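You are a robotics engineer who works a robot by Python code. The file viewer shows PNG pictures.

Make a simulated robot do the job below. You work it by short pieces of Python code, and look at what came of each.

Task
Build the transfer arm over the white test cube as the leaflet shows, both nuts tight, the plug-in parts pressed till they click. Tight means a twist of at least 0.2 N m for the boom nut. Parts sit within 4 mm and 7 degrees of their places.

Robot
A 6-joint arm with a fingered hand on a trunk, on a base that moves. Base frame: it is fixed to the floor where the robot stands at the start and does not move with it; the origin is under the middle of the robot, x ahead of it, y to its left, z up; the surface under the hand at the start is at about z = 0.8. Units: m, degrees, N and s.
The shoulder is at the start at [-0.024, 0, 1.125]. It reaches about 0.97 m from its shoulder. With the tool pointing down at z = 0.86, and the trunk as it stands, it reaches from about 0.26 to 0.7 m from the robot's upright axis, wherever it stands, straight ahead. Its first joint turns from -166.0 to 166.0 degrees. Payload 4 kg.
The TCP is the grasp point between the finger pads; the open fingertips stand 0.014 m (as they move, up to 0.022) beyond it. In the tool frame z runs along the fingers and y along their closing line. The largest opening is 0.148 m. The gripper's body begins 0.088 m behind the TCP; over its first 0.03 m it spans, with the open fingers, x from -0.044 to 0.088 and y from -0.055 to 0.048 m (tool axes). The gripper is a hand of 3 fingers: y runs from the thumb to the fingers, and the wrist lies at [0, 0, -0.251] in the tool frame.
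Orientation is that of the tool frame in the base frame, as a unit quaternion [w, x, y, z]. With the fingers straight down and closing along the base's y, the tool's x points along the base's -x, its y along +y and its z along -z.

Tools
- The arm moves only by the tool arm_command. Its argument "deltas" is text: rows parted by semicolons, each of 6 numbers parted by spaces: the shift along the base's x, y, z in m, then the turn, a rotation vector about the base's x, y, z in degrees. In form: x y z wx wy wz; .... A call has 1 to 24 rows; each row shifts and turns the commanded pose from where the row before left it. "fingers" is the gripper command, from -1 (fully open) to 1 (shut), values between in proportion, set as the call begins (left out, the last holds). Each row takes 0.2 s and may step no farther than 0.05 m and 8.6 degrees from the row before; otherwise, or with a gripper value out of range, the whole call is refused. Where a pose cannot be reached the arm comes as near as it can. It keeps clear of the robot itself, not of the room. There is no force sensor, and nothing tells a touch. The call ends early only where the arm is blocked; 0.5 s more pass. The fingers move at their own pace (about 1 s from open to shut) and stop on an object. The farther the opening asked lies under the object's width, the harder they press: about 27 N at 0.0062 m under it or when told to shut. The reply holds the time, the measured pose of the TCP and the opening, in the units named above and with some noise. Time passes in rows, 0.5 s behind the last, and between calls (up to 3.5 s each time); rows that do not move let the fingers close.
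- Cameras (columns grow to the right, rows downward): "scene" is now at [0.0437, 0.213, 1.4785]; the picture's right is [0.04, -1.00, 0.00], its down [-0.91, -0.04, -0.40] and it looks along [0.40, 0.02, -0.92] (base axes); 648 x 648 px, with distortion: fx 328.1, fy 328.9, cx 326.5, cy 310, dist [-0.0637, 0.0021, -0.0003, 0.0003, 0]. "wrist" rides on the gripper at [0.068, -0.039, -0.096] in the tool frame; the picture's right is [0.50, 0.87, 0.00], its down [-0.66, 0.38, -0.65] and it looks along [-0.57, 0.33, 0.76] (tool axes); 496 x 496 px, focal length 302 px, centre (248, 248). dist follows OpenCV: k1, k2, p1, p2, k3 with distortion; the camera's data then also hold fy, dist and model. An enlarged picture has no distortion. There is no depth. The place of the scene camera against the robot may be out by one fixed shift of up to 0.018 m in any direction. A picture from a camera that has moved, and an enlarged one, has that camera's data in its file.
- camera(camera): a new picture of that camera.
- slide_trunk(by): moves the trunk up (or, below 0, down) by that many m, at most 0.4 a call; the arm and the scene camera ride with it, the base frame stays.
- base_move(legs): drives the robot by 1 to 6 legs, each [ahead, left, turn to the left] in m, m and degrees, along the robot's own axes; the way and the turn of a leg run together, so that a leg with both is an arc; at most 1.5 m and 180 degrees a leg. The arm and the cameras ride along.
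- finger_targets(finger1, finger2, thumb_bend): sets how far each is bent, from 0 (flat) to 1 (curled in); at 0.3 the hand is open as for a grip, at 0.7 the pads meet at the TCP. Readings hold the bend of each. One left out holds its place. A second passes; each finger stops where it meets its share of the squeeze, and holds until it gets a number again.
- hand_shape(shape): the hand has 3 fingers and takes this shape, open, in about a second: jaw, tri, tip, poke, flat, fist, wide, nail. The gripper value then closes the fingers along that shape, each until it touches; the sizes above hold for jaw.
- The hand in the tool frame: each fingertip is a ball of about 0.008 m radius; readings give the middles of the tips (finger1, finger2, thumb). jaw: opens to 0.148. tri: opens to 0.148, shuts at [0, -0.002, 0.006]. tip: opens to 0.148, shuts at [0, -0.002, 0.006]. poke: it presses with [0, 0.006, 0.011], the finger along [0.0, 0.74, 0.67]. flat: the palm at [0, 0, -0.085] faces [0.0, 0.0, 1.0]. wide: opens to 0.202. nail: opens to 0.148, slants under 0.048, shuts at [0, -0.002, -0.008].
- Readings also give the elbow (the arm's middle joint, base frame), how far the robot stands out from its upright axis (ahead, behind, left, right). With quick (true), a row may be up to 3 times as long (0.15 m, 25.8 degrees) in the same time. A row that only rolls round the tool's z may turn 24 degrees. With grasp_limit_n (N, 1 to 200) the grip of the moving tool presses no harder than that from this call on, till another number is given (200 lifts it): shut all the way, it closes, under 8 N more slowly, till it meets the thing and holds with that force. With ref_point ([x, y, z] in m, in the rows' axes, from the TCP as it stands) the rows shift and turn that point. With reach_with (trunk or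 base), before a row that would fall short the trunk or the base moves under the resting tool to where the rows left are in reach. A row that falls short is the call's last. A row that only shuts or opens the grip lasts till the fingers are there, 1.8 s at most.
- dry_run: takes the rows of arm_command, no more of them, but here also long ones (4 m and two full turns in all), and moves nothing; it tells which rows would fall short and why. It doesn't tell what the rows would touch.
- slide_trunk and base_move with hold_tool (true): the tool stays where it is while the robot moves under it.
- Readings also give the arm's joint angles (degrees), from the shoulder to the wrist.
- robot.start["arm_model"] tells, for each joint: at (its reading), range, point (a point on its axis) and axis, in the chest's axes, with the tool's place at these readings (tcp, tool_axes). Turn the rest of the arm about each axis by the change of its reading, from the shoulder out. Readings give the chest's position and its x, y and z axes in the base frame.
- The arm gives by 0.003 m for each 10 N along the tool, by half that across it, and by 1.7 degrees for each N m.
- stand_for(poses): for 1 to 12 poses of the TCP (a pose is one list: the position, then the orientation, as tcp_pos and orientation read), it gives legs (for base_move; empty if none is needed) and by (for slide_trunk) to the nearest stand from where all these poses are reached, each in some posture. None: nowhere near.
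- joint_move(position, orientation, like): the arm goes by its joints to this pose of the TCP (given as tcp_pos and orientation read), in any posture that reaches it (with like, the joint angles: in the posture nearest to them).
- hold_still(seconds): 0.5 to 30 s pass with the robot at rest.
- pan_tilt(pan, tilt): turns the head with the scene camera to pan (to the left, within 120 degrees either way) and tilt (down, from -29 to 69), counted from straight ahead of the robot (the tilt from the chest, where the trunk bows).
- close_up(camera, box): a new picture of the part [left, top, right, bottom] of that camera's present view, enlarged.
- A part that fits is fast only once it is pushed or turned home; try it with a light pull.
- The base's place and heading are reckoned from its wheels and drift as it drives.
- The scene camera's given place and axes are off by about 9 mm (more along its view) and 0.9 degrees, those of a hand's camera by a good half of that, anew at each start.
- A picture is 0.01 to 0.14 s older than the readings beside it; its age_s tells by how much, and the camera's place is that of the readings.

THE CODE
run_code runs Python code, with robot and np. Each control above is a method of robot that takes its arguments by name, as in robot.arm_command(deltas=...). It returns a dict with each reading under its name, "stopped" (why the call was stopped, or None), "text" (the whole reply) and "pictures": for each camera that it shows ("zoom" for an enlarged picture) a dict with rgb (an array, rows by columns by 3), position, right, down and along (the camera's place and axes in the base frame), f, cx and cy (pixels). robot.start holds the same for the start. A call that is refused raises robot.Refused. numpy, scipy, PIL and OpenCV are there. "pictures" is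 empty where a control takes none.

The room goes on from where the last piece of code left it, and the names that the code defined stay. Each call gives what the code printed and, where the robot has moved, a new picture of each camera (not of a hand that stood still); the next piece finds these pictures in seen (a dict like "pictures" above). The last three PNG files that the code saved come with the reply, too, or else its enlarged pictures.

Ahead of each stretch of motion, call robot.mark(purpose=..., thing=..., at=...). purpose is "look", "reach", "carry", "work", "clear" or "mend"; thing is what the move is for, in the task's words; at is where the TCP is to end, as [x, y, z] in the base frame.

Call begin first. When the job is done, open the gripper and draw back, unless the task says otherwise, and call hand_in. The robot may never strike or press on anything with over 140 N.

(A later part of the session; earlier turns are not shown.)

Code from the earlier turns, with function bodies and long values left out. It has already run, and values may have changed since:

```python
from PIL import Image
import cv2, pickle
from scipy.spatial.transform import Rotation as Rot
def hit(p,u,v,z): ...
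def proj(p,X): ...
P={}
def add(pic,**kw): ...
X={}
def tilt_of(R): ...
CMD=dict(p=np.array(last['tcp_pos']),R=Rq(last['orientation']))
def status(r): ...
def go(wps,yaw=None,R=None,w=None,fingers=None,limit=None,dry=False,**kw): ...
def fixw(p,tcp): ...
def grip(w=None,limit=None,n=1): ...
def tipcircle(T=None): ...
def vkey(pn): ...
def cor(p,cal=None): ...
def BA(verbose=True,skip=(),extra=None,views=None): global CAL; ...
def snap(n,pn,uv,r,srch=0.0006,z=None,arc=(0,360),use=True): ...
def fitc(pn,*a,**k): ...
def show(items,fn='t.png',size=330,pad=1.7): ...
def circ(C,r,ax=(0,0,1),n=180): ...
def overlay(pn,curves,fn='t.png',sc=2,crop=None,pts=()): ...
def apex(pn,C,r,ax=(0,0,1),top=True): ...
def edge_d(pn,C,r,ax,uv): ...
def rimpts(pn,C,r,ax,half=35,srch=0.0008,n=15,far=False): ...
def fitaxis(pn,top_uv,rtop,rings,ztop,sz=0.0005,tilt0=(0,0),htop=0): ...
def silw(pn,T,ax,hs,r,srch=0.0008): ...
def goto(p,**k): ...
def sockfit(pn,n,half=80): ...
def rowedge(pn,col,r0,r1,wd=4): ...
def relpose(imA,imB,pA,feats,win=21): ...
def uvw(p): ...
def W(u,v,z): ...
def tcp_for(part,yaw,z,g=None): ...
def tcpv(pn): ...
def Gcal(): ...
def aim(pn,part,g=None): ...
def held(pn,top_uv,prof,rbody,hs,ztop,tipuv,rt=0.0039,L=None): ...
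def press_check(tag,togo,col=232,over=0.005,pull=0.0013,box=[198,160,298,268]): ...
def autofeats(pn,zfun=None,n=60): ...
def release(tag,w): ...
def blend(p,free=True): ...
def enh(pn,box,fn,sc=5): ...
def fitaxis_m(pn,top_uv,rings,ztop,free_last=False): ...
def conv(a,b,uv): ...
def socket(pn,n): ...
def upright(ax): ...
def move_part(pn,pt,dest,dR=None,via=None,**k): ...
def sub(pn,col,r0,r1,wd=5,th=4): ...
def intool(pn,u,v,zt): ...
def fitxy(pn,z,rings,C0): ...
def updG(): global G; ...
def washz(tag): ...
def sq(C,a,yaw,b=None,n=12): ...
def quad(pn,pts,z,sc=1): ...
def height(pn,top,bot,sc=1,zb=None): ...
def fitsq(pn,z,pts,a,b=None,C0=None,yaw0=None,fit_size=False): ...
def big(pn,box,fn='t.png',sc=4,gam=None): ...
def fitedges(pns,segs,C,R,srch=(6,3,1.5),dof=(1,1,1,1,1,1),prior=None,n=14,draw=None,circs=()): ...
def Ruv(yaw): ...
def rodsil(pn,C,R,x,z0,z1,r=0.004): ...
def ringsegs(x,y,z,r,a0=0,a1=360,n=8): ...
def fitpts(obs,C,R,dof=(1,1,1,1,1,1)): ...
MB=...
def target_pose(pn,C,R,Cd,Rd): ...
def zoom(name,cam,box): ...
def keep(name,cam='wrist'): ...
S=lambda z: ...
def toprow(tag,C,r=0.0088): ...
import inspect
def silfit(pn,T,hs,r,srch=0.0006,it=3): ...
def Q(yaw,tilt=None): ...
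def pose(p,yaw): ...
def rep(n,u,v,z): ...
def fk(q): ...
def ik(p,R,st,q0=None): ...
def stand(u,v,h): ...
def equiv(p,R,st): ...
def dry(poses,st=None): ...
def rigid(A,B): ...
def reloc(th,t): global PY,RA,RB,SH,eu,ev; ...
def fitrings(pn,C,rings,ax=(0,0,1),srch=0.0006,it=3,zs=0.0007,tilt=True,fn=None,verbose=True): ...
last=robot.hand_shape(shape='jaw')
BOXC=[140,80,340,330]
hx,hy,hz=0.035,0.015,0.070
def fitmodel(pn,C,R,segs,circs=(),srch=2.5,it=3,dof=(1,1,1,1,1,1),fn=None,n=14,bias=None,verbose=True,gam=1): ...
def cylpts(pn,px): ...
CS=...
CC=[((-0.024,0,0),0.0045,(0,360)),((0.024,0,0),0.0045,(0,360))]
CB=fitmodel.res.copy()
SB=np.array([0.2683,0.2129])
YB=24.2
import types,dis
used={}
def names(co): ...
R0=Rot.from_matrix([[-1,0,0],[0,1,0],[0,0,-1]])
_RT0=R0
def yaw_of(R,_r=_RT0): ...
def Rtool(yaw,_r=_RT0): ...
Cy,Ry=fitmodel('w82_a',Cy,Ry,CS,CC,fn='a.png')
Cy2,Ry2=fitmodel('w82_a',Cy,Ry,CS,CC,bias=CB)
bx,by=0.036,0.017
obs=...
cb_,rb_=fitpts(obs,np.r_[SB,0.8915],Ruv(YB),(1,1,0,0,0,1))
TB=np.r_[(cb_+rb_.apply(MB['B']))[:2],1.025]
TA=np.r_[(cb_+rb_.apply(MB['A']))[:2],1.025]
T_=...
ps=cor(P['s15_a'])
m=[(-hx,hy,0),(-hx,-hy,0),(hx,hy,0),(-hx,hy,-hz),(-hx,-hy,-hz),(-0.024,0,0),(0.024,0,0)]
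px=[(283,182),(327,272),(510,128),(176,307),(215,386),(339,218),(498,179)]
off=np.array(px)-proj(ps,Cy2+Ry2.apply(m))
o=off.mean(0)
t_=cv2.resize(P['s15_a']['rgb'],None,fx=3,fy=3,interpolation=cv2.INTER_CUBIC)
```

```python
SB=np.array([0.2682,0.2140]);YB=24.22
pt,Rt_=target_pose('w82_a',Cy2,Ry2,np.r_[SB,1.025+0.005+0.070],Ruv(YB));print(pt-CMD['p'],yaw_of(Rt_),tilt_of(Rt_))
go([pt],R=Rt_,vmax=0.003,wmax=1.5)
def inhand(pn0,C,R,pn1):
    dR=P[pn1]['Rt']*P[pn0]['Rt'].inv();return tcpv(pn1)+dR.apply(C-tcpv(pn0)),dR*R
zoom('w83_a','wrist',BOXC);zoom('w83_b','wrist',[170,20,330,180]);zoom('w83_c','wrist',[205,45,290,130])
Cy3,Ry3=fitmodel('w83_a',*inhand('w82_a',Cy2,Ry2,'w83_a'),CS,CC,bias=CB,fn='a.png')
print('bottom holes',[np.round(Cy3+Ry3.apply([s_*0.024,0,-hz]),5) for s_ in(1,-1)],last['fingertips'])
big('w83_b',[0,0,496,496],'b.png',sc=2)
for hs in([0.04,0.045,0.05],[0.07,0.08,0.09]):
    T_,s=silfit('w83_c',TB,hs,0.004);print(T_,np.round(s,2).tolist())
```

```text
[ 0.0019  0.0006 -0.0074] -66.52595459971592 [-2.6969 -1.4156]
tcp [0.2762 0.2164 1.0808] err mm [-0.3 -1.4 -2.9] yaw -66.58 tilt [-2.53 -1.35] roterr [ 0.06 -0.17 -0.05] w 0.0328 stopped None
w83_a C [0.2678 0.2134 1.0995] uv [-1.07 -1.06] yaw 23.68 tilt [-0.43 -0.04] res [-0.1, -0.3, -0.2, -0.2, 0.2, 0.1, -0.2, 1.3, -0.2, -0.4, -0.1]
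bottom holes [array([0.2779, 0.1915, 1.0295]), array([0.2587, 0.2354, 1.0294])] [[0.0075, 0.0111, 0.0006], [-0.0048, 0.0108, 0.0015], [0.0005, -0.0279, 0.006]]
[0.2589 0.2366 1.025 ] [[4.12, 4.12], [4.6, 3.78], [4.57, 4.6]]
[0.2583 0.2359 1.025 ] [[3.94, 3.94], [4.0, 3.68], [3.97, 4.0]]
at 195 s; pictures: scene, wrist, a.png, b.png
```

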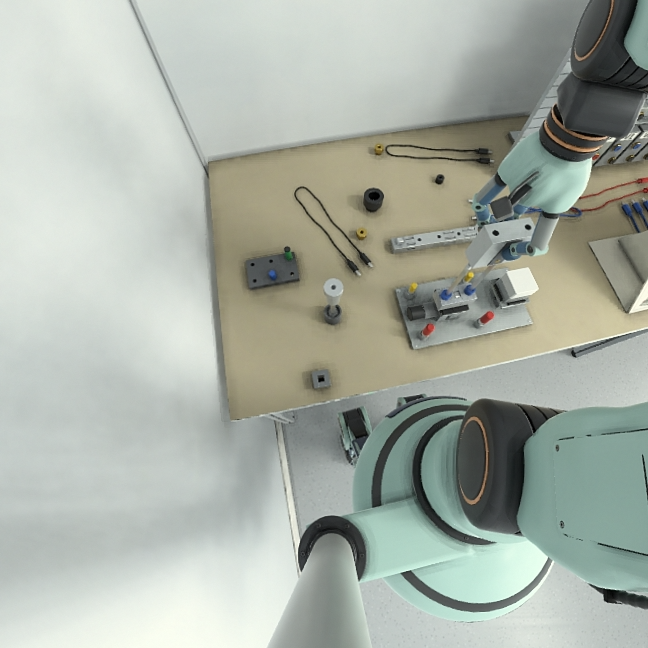

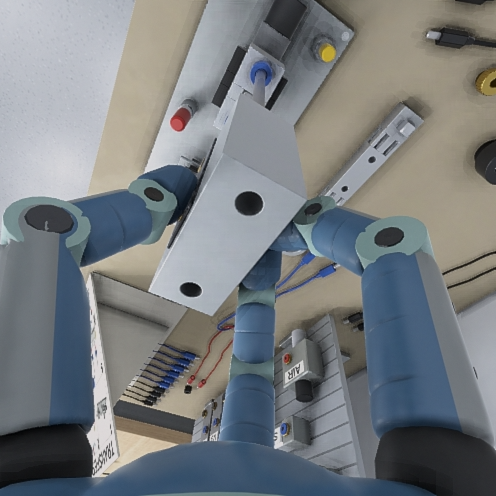

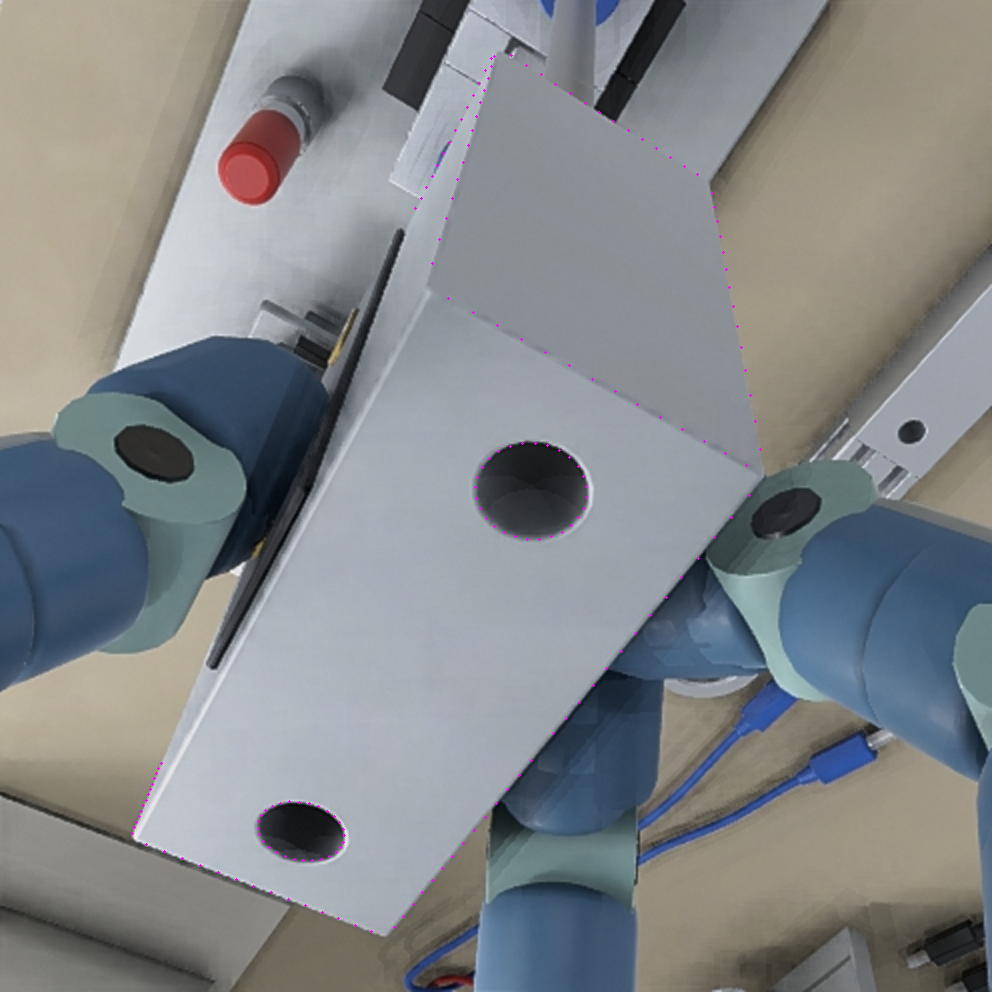

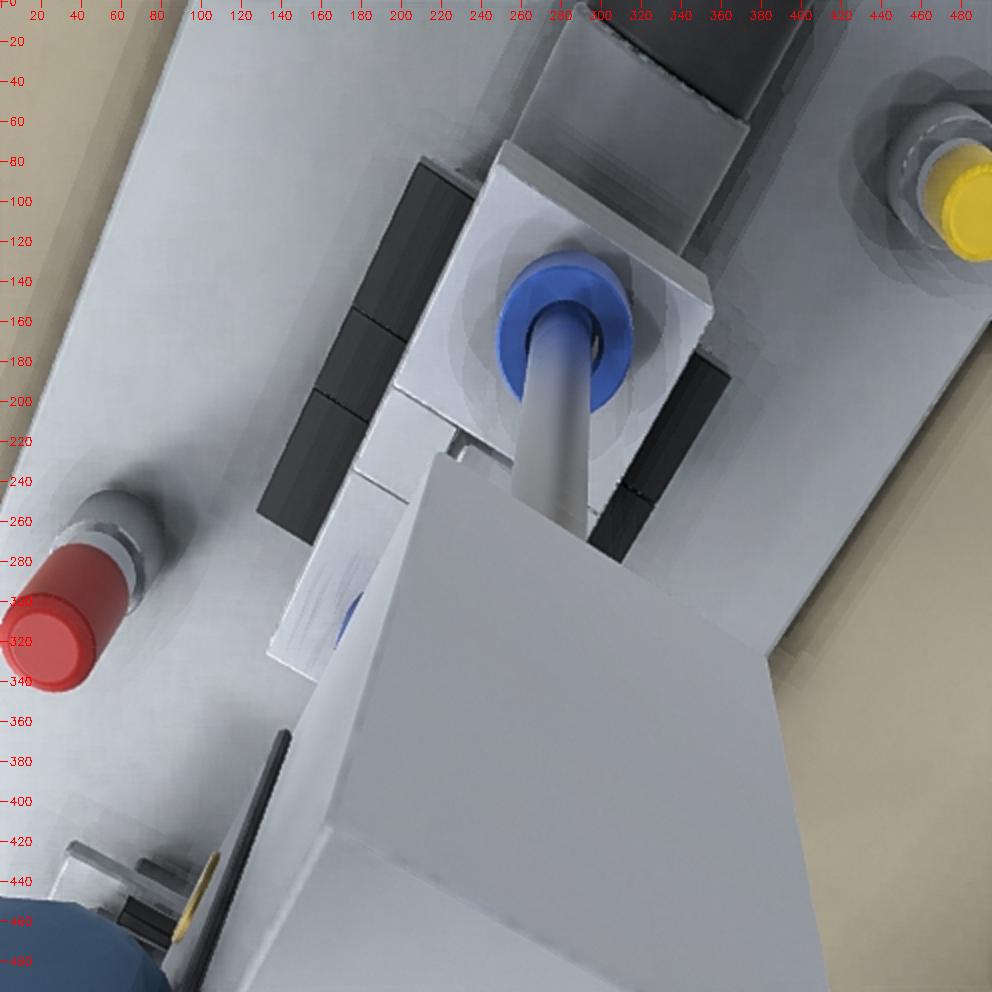

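```python
obs=[('w83_b',MB['c1'],(133.5,326.5)),('w83_b',MB['c2'],(249.5,82.5)),('w83_b',MB['s1'],(177.5,233.5)),('w83_b',MB['s2'],(197,191.5)),('w83_b',(-0.0358,0.01675,0),(356,154))]
cb2,rb2=fitpts(obs,np.r_[SB,0.8915],Ruv(YB),(1,1,0,0,0,1))
print('rods',cb2+rb2.apply(MB['A']),cb2+rb2.apply(MB['B']))
for pn in('w82_c','w83_c'):
    f=fitc(pn,TB-[0,0,0.1215],0.009,srch=0.001,arc=(0,360));print(pn,f['C'],f['r'])
for pn in('w82_b','w83_b'):
    f=fitc(pn,W(-0.062,0.048,0.856),0.006,srch=0.002);print(pn,f['C'],f['r'])
```

```text
C [0.2683 0.2139 0.8915] uv [-1.33   -0.3367] yaw 24.25 tilt [0. 0.] res px [ 0.1 -0.5 -0.4 -1.  -0.7  1.   0.   0.2  0.9  0.4]
rods [0.2782 0.1921 1.0248] [0.2585 0.2358 1.0248]
w82_c [0.2584 0.2365 0.9035] 0.008830408956429057
w83_c [0.2587 0.2364 0.9035] 0.008853158856799631
w82_b [0.287 0.29  0.856] 0.006114851485261357
w83_b [0.2877 0.2901 0.856 ] 0.006258312496351962
at 195 s; pictures: none, as the robot has not moved
```

```python
SB=np.array([0.26835,0.21395]);YB=24.25
pt,Rt_=target_pose('w83_a',Cy3,Ry3,np.r_[SB,1.025+0.002+0.070],Ruv(YB));print((pt-CMD['p'])*1e3)
go([pt,pt-[0,0,0.009]],R=Rt_,rwin=(0,0.2),vmax=0.002,v0=0.002,v1=0.002,rad=0.001)
zoom('w84_a','wrist',BOXC);zoom('w84_b','wrist',[170,20,330,180]);zoom('w84_c','wrist',[205,45,290,130])
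Cy4,Ry4=fitmodel('w84_a',*inhand('w83_a',Cy3,Ry3,'w84_a'),CS,CC,bias=CB,fn='a.png')
def intoolpose(pn,C,R):
    Ri=P[pn]['Rt'].inv();return np.round(Ri.apply(C-tcpv(pn))*1e3,2),np.round(np.degrees((Ri*R*Rot.from_euler('y',180,degrees=True)).as_rotvec()),2)
print(intoolpose('w83_a',Cy3,Ry3),intoolpose('w84_a',Cy4,Ry4))
f=fitc('w84_c',TB-[0,0,0.1215],0.009,srch=0.001);print(f['C'],f['r'])
zoom('s16_a','scene',[445,225,535,315]);big('s16_a',[0,0,648,648],'c.png',sc=1)
```

```text
[ 0.4099  0.603  -2.5172]
tcp [0.278  0.2168 1.069 ] err mm [ 1.1 -1.6 -3.2] yaw -66.07 tilt [-2.97 -1.62] roterr [-0.15 -0.15 -0.11] w 0.0328 stopped None
w84_a C [0.2687 0.2137 1.0877] uv [-0.97 -0.1 ] yaw 24.13 tilt [ 0.35 -0.23] res [-0.1, -0.4, -0.2, -0.2, 0.2, 0.1, -0.1, -0.1, -0.2, -0.4, -0.2]
(array([ -0.31, -10.49, -16.15]), array([-3.26,  0.24, -0.36])) (array([ -0.41, -10.53, -16.1 ]), array([-3.08,  0.58, -0.34]))
[0.2585 0.2361 0.9035] 0.008876061322221707
at 196 s; pictures: scene, wrist, a.png, c.png
```

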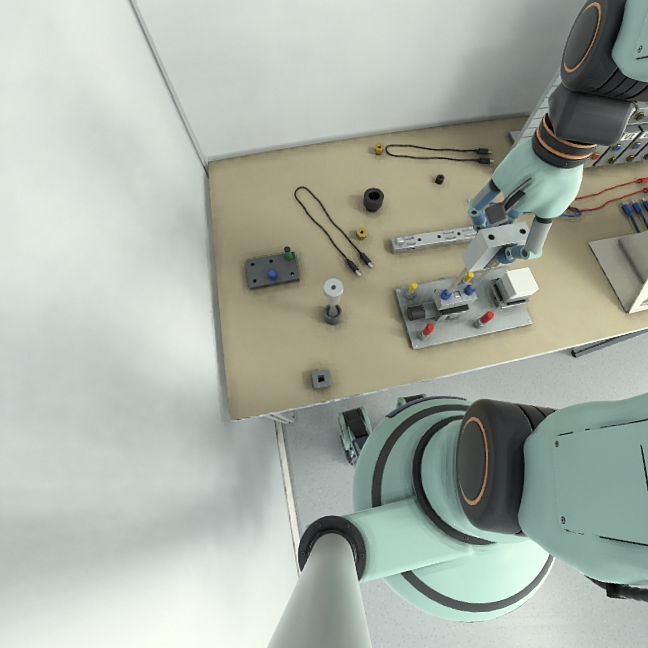

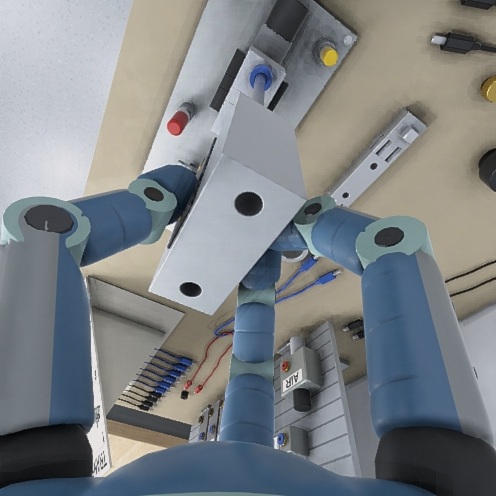

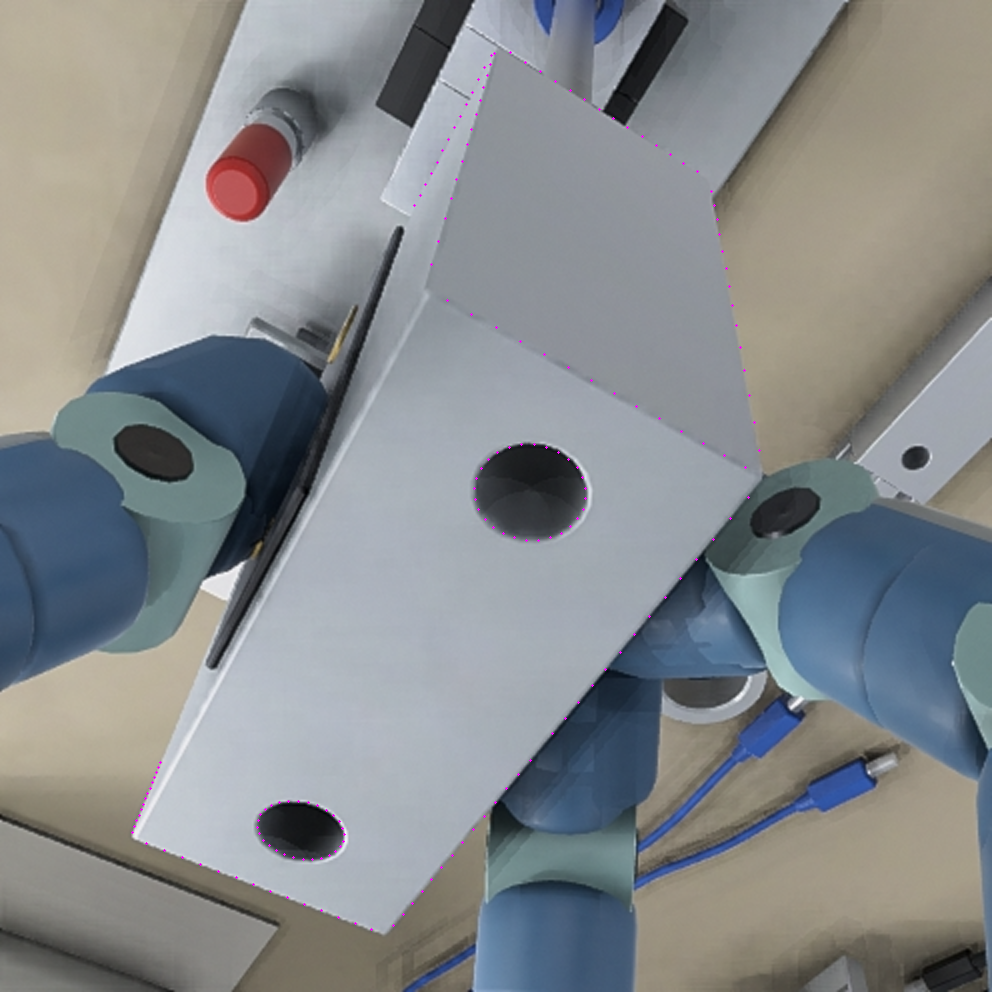

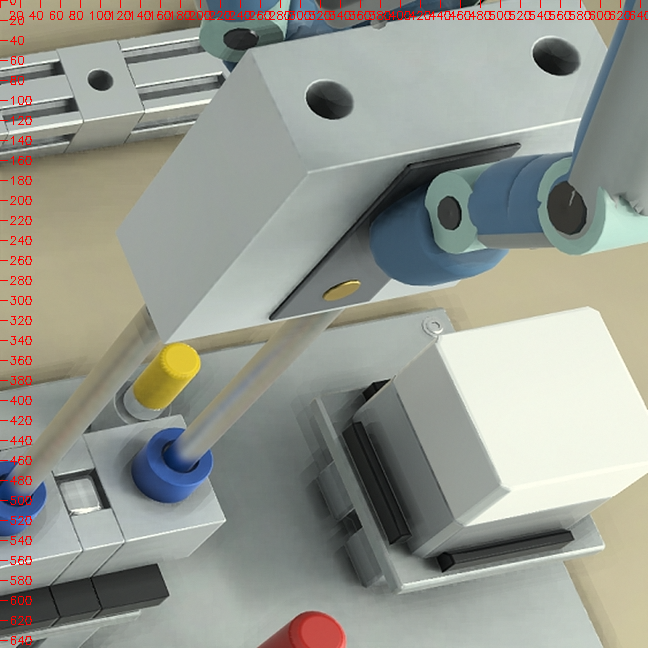

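```python
c=CMD['p']+[-0.0002,0.0001,0]
go([c-[0,0,0.1142]],v0=0.004,acc=0.004,vmax=0.016,v1=0.003)
zoom('w85_a','wrist',BOXC);keep('w85')
Cy5,Ry5=fitmodel('w85_a',*inhand('w84_a',Cy4,Ry4,'w85_a'),CS,CC,bias=CB,fn='a.png',srch=4)
print(intoolpose('w85_a',Cy5,Ry5))
zoom('s17_a','scene',[420,240,510,330]);big('s17_a',[0,0,648,648],'c.png',sc=1)
```

```text
tcp [0.2778 0.2174 0.9546] err mm [ 1.1 -1.1 -3.4] yaw -66.07 tilt [-2.97 -1.62] roterr [-0.15 -0.15 -0.11] w 0.0328 stopped None
w85_a C [0.2687 0.2137 0.9733] uv [-1.   -0.12] yaw 24.30 tilt [ 0.29 -0.27] res [-0.1, -0.3, 0.1, -0.1, -0.5, -0.1, -0.2, -0.2, -0.2, 0.2, -0.2]
(array([ -0.6 , -10.44, -15.75]), array([-3.16,  0.49, -0.45]))
at 199 s; pictures: scene, wrist, a.png, c.png
```

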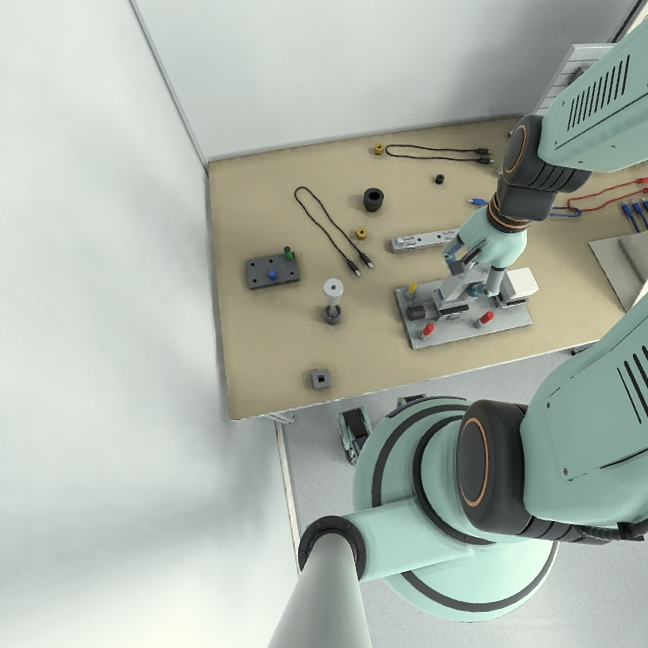

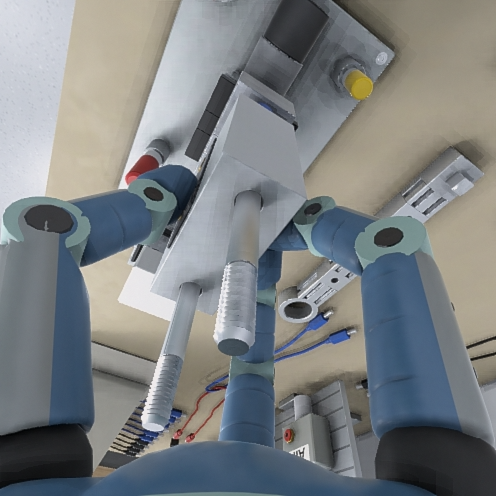

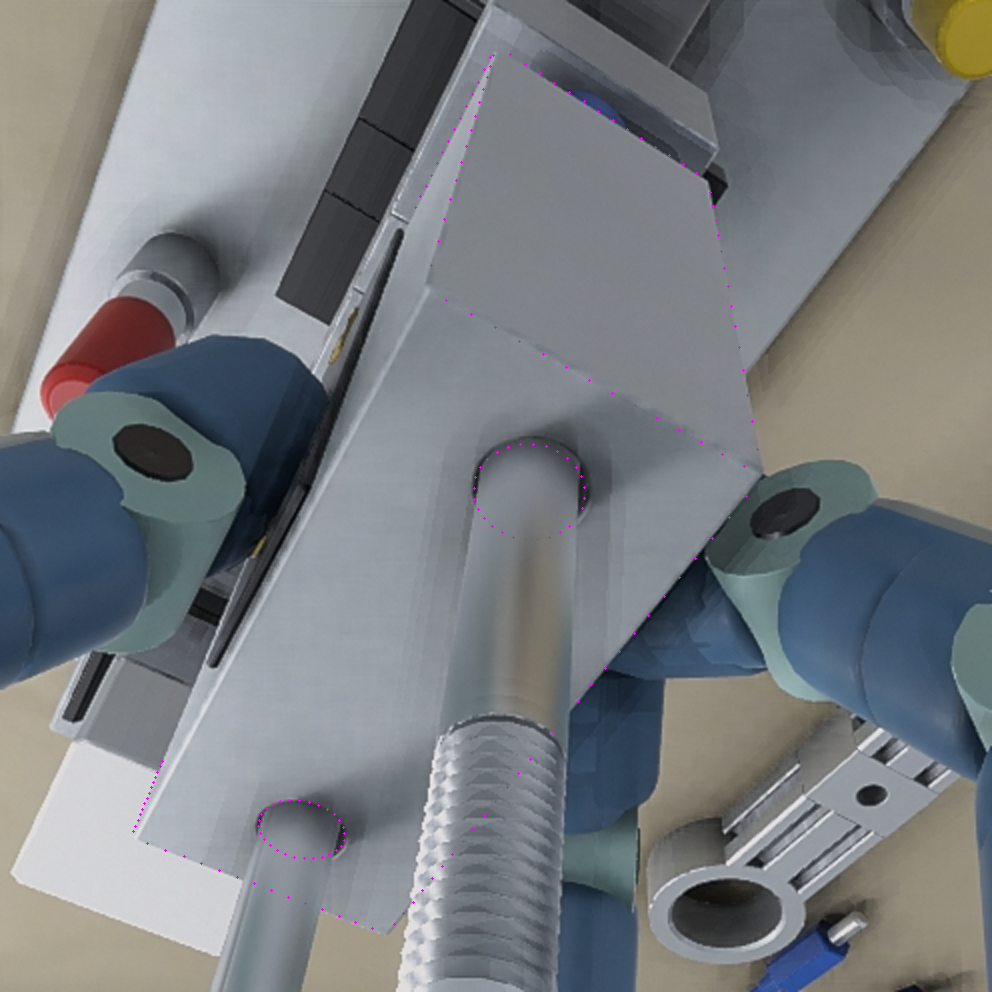

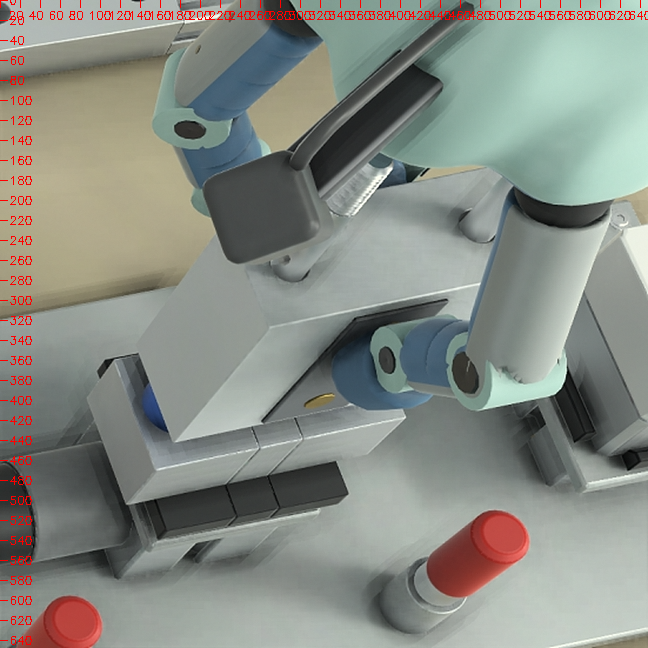

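```python
robot.mark(purpose='clear',thing='cylinder body',at=[CMD['p'][0],CMD['p'][1],1.07])
last=robot.hand_shape(shape='nail');status(last)
zoom('w86_a','wrist',BOXC);keep('w86')
Cy6,Ry6=fitmodel('w86_a',Cy5,Ry5,CS,CC,bias=CB,fn='a.png',srch=4)
zoom('w86_b','wrist',[120,280,290,450]);big('w86_b',[0,0,496,496],'b.png',sc=2)
zoom('w86_c','wrist',[265,130,496,360]);big('w86_c',[0,0,496,496],'c.png',sc=2)
```

```text
tcp [0.2778 0.2174 0.9544] err mm [ 1.1 -1.1 -3.6] yaw -66.07 tilt [-2.97 -1.62] roterr [-0.15 -0.15 -0.11] w 0.1385 stopped None
w86_a C [0.2688 0.2136 0.973 ] uv [-0.8  -0.07] yaw 24.30 tilt [ 0.36 -0.41] res [0.0, -0.3, 0.0, -0.2, -0.5, -0.1, -0.1, 0.1, -0.1, 0.4, -0.2]
at 200 s; pictures: scene, wrist, a.png, b.png, c.png
```

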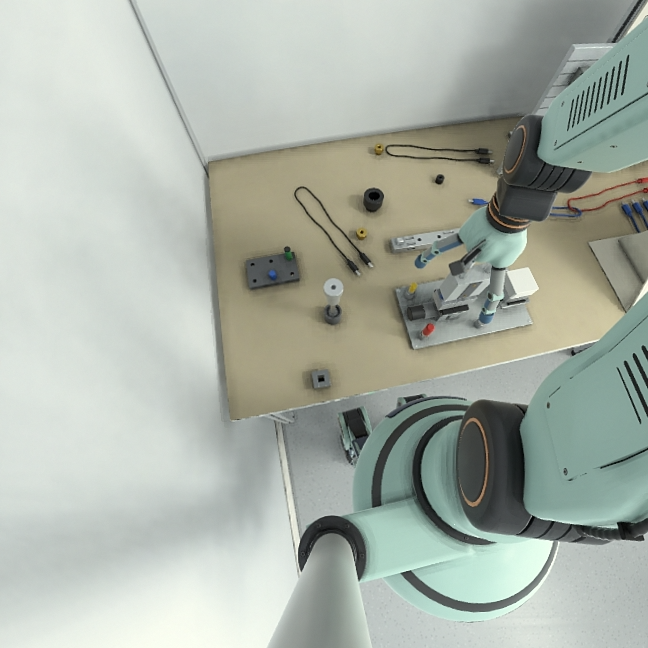

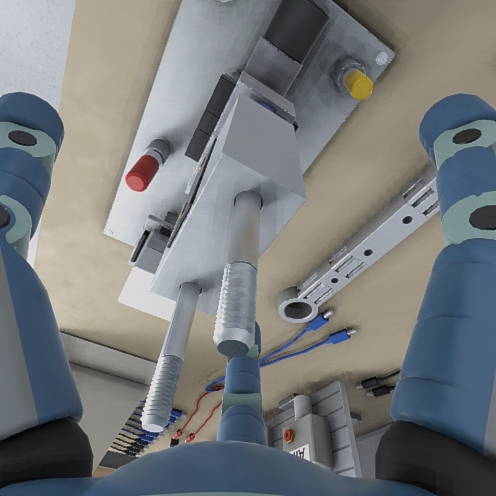

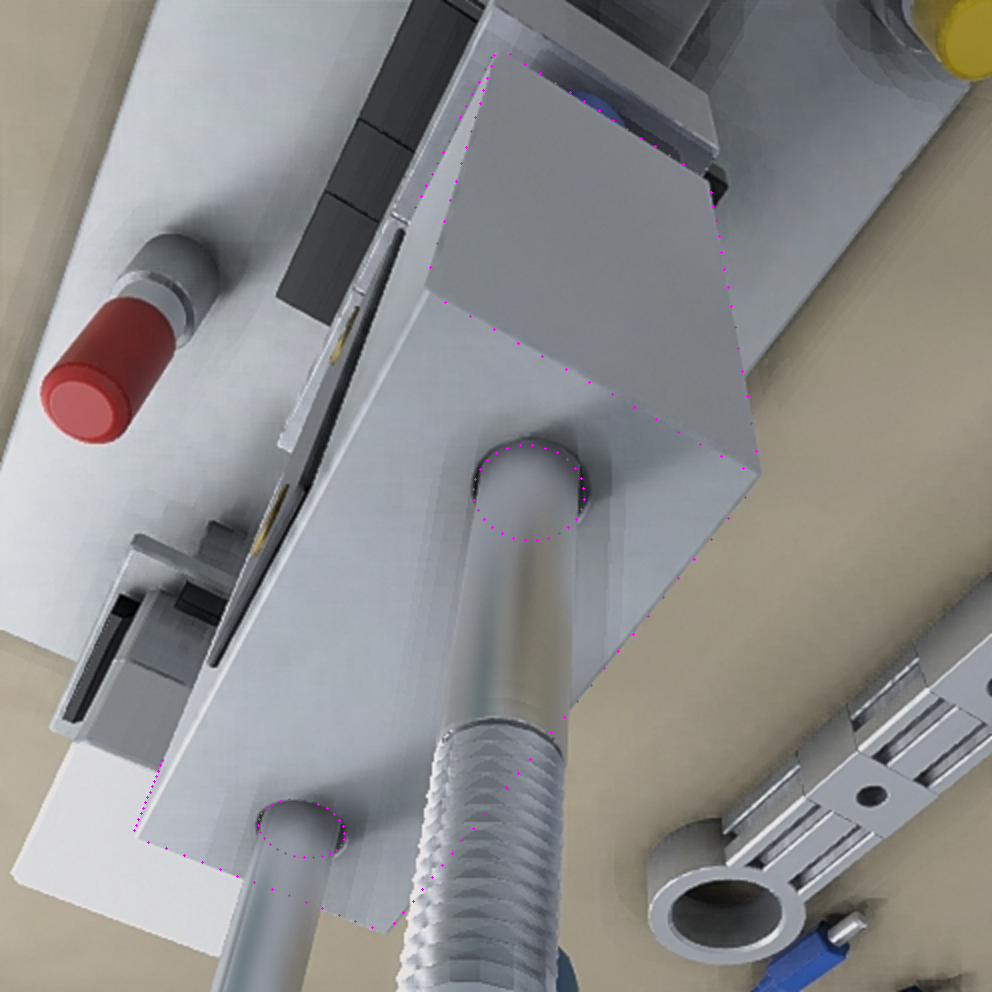

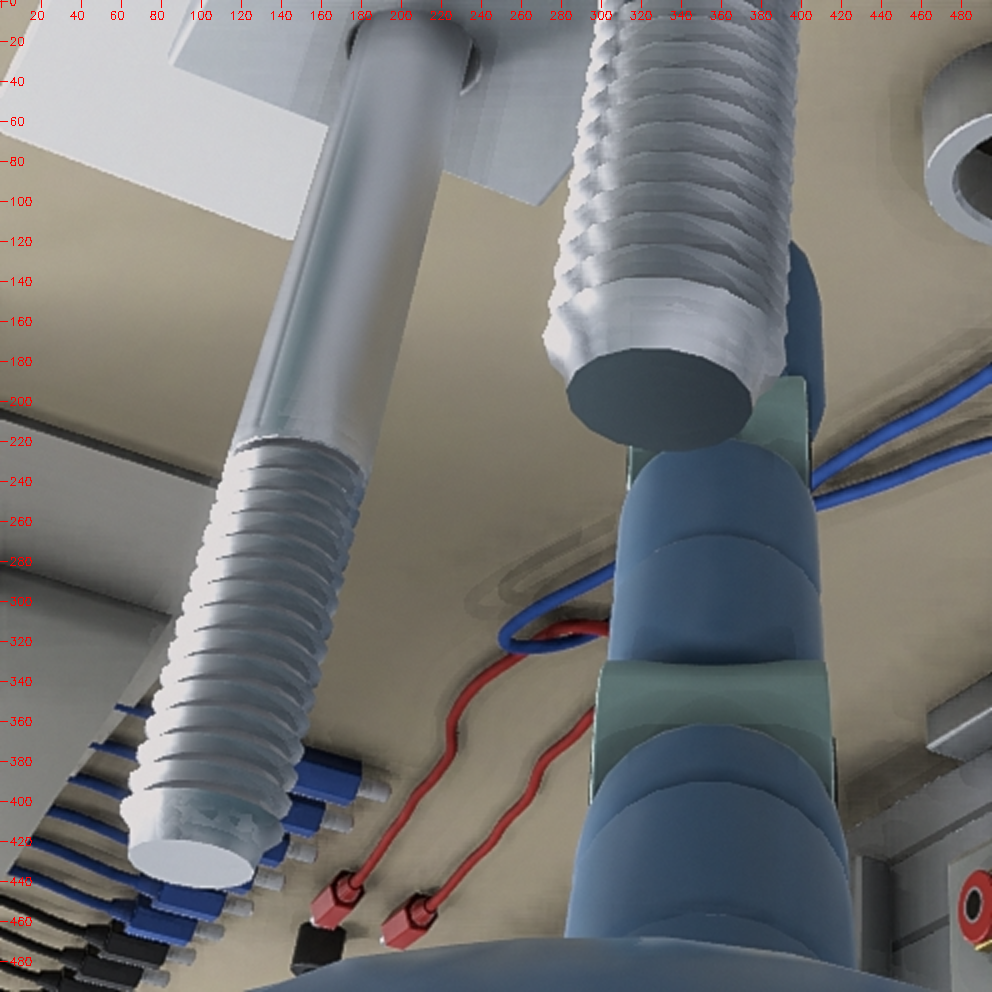

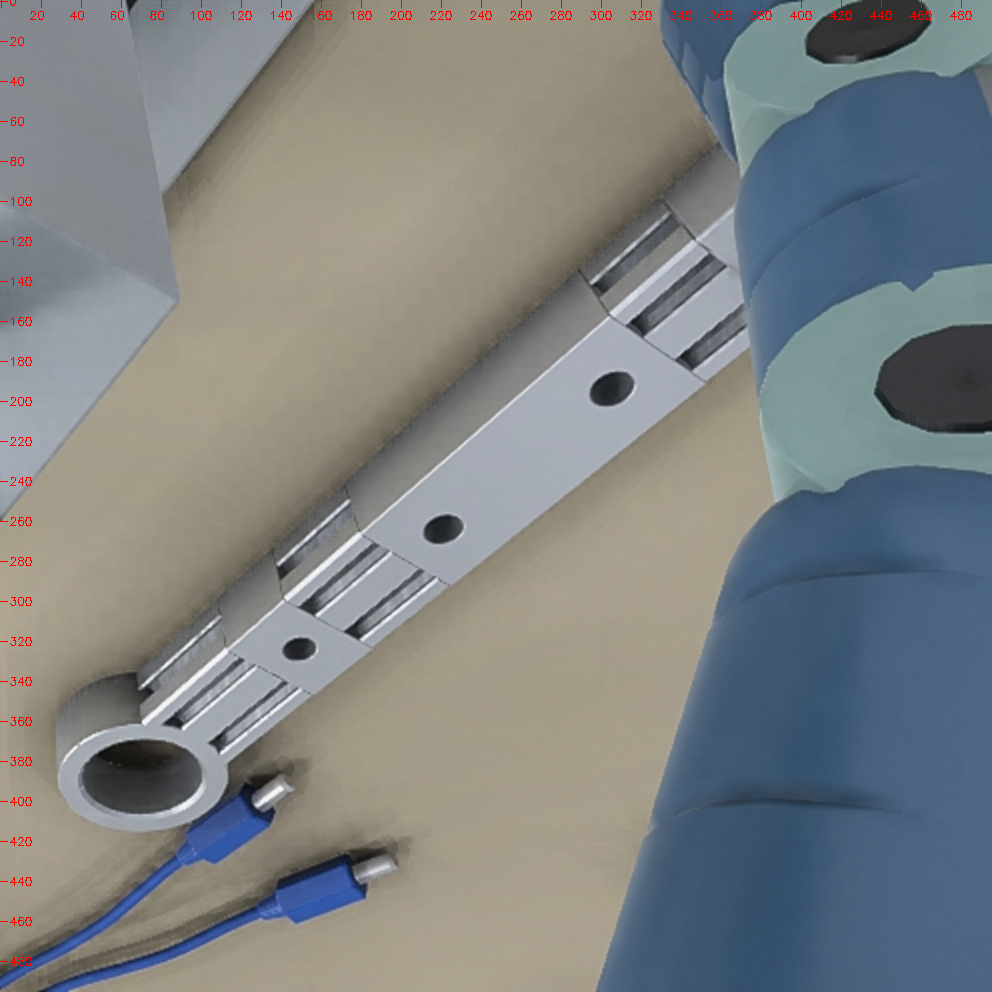

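```python
add('w86_c',boomH1=(305.5,194),boomH2=(221.5,264),boomH3=(149.5,324))
k1=X['blk1'];e=tcp_for(k1,-36,0.845);c=CMD['p'].copy()
robot.mark(purpose='reach',thing='black spacer',at=[k1[0],k1[1],0.812])
wps=[[c[0],c[1],1.085],np.r_[c[:2]*0.6+e[:2]*0.4,1.06],e+[-0.01,0,0.06],e]
kw=dict(yaw=-36,rwin=(0.25,0.9),rad=[0.03,0.08,0.05])
go(wps,dry=True,**kw);go(wps,w=0.085,**kw)
pn='w87_a';zoom(pn,'wrist',[185,115,305,255])
f=fitc(pn,k1,0.01,srch=0.003);print(f['C'],f['r'],f['mad'],'aim',aim(pn,f['C'])*1e3);big(pn,[0,0,496,496],'a.png',sc=2,gam=0.6);show([f],'b.png')
```

```text
16 every row is in reach
tcp [0.6296 0.2445 0.8422] err mm [ 0.7 -2.1 -2.8] yaw -36.11 tilt [-0.07 -0.22] roterr [-0.22  0.07 -0.11] w 0.0852 stopped None
[0.6299 0.2494 0.8138] 0.010052401621398413 0.02255428179654903 aim [ -0.0766   3.7169 -30.1778]
at 203 s; pictures: scene, wrist, a.png, b.png
```

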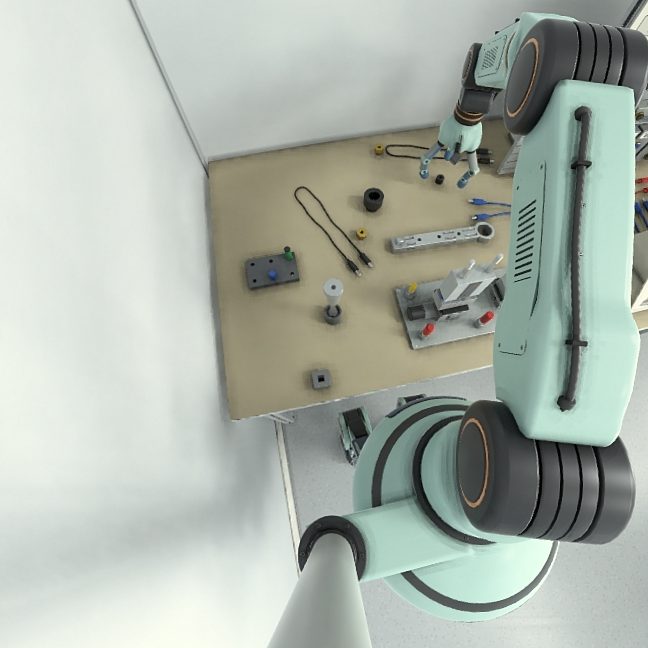

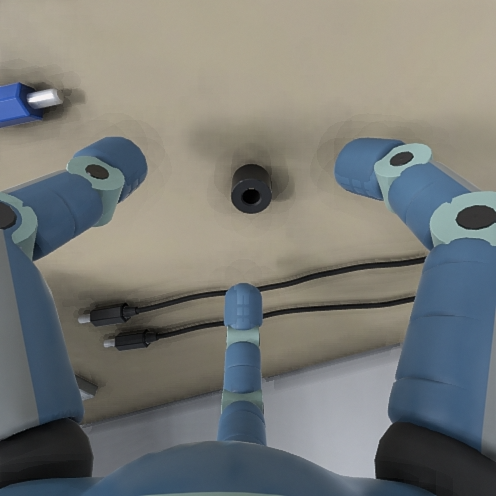

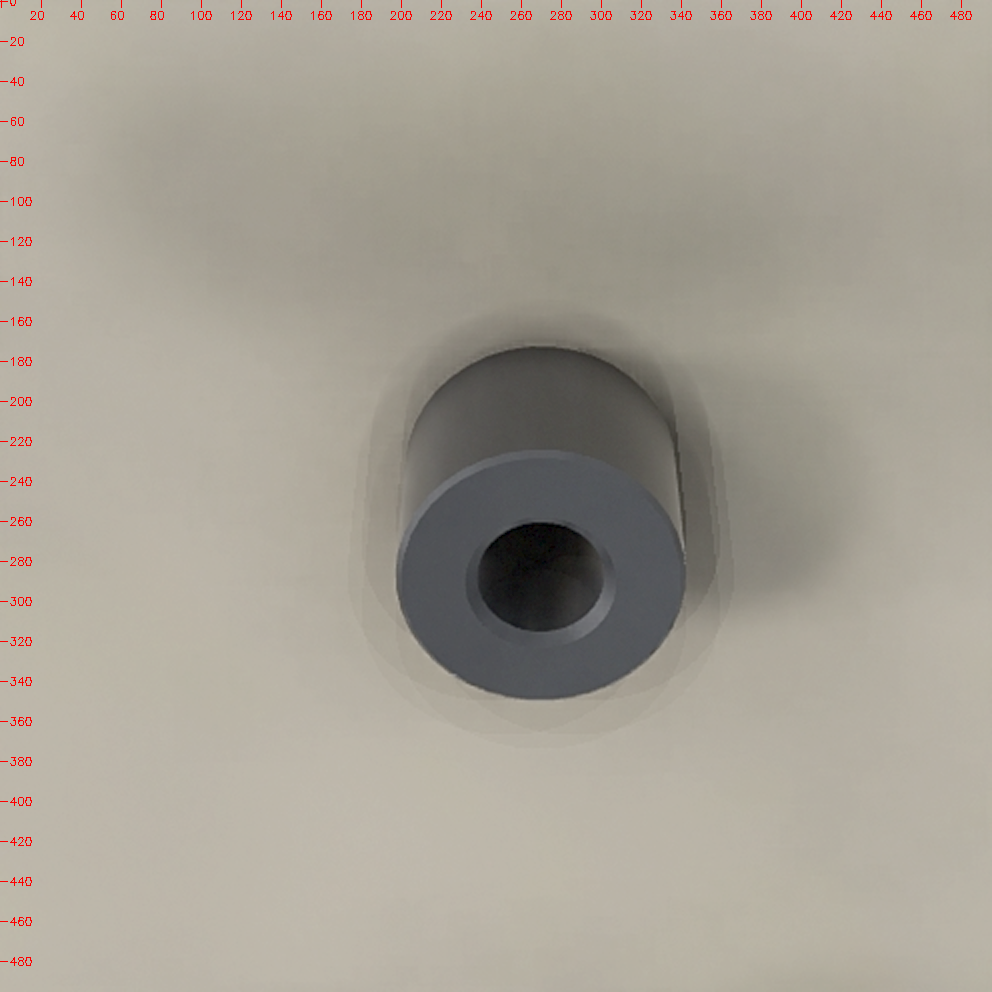

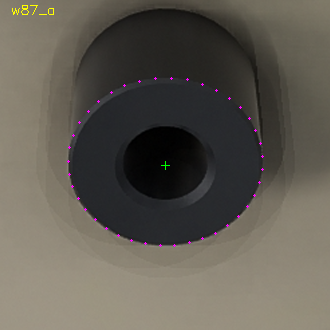

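```python
BLK=[(0.0005,0.010,False,60),(0.0005,0.010,True,80),(0.0009,0.0043,True,50),(0.016,0.010,False,60)]
Ck,_=fitrings(pn,f['C']+[0,0,0.0007],BLK,tilt=False,zs=0.003,fn='b.png')
d=aim(pn,Ck);print(d*1e3);c=CMD['p']+[d[0],d[1],0]
go([c+[0,0,-0.012],c+[0,0,d[2]-0.002]],vmax=0.008,v0=0.005,v1=0.004,rad=0.005,w=0.033)
grip(limit=6)
zoom('w88_a','wrist',[195,150,290,255]);big('w88_a',[0,0,496,496],'a.png',sc=2,gam=0.6)
```

```text
C [0.6297 0.2494 0.8147] tilt [-0.  0.] mad px 0.31 bottom [0.6297 0.2494 0.7987]
[ -0.2744   3.7553 -29.2366]
tcp [0.6302 0.2506 0.8115] err mm [ 1.6  0.3 -2.3] yaw -36.00 tilt [-0.11 -0.33] roterr [-0.33  0.11 -0.  ] w 0.0335 stopped None
tcp [0.6314 0.2499 0.8127] err mm [ 2.8 -0.4 -1.1] yaw -36.00 tilt [-0.11 -0.33] roterr [-0.33  0.11 -0.  ] w 0.0153 stopped None
tips [[0.013, 0.0067, -0.009], [-0.0131, 0.0074, -0.0079], [-0.0004, -0.0166, -0.0084]] bend [0.72, 0.71, 0.59]
at 206 s; pictures: scene, wrist, b.png, a.png
```

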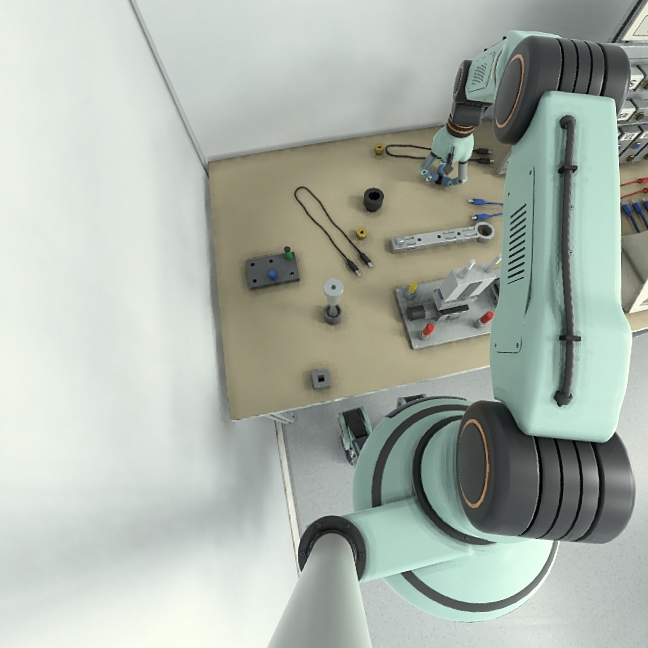

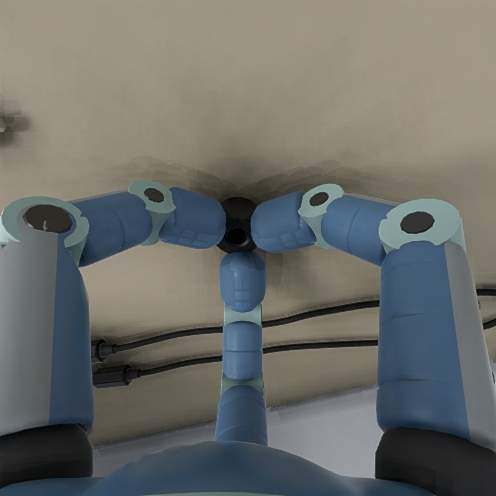

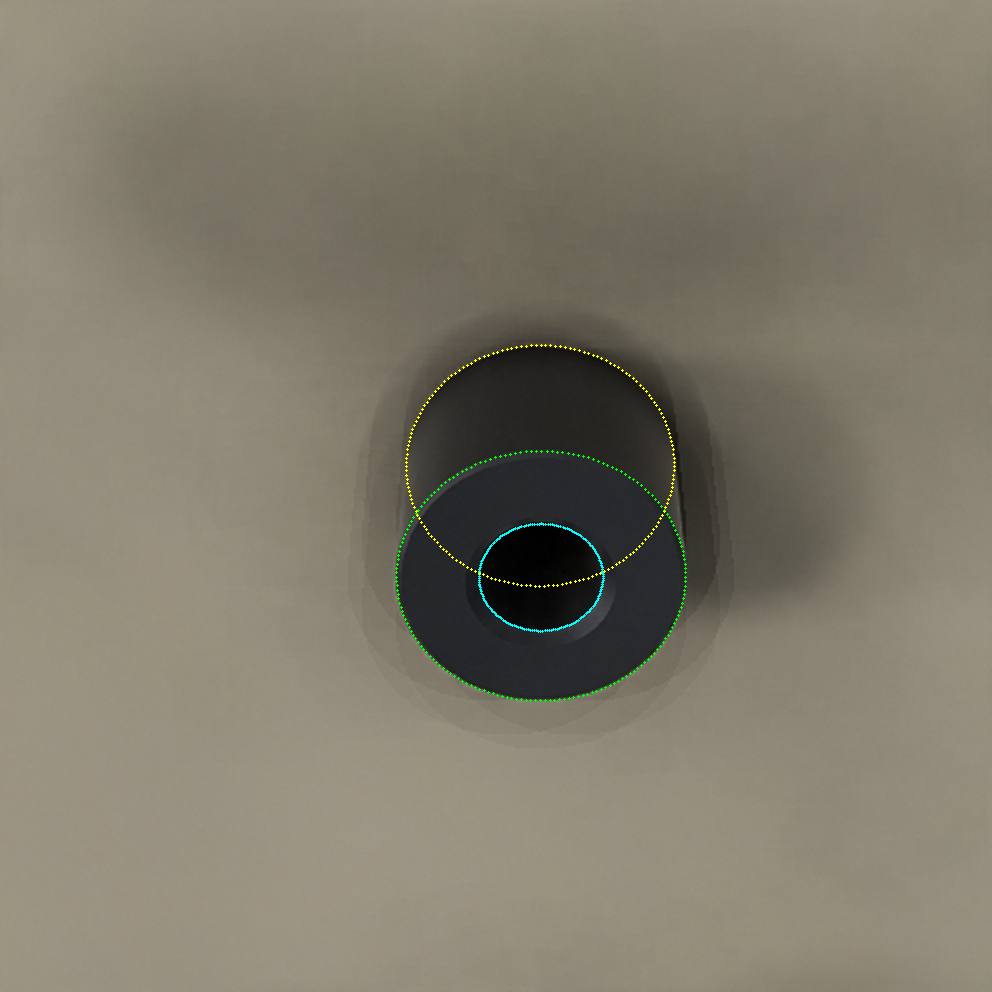

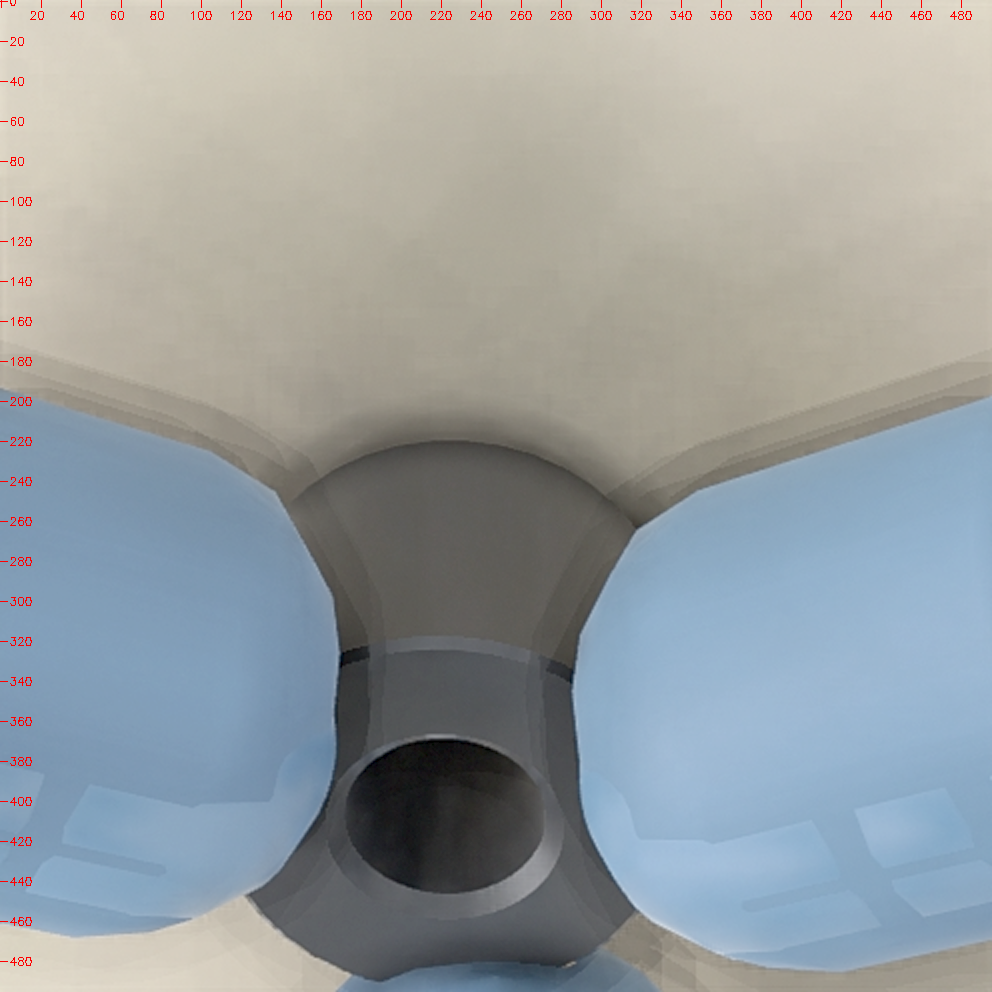

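```python
BLKH=[(0.0005,0.010,False,25),(0.0009,0.0043,True,70),(0,0.0052,True,60),(0.016,0.010,False,45)]
pn='w88_a';BOXS=[195,160,290,265]
Ck1,_=fitrings(pn,hit(cor(P[pn]),222,412,tcpv(pn)[2]+0.002),BLKH,tilt=False,zs=0.0007)
kt=P[pn]['Rt'].inv().apply(Ck1-tcpv(pn));print(kt*1e3)
RA=np.array([0.2784,0.1919,1.025]);RB=np.array([0.2587,0.2357,1.025])
robot.mark(purpose='carry',thing='black spacer',at=[RB[0],RB[1],0.988])
end=tcp_for(RB,-36,1.025+0.014+0.012,g=np.r_[kt[:2],0])
c=CMD['p'].copy();dirn=(c-end)[:2]/np.linalg.norm((c-end)[:2])
wps=[[c[0],c[1],0.88],np.r_[end[:2]+0.13*dirn,1.075],np.r_[end[:2],1.075],end]
go(wps,rad=[0.05,0.06,0.025],dry=True)
go(wps,rad=[0.05,0.06,0.025],v0=0.008,acc=0.01)
pn='w89_a';zoom(pn,'wrist',BOXS);big(pn,[0,0,496,496],'a.png',sc=2,gam=0.6)
Ck2,ak2=fitrings(pn,tcpv(pn)+P[pn]['Rt'].apply(kt),BLKH,zs=0.0005,fn='b.png')
```

```text
C [0.6295 0.2481 0.8147] tilt [-0.  0.] mad px 0.49 bottom [0.6295 0.2481 0.7987]
[-1.2991 -1.707  -1.5688]
14 every row is in reach
tcp [0.2626 0.2366 1.049 ] err mm [ 4.  -1.2 -2. ] yaw -36.25 tilt [ 0.04 -0.25] roterr [-0.25 -0.04 -0.25] w 0.0142 stopped None
C [0.2608 0.235  1.0497] tilt [ 1.14 -0.22] mad px 0.33 bottom [0.2605 0.235  1.0337]
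at 210 s; pictures: scene, wrist, a.png, b.png
```

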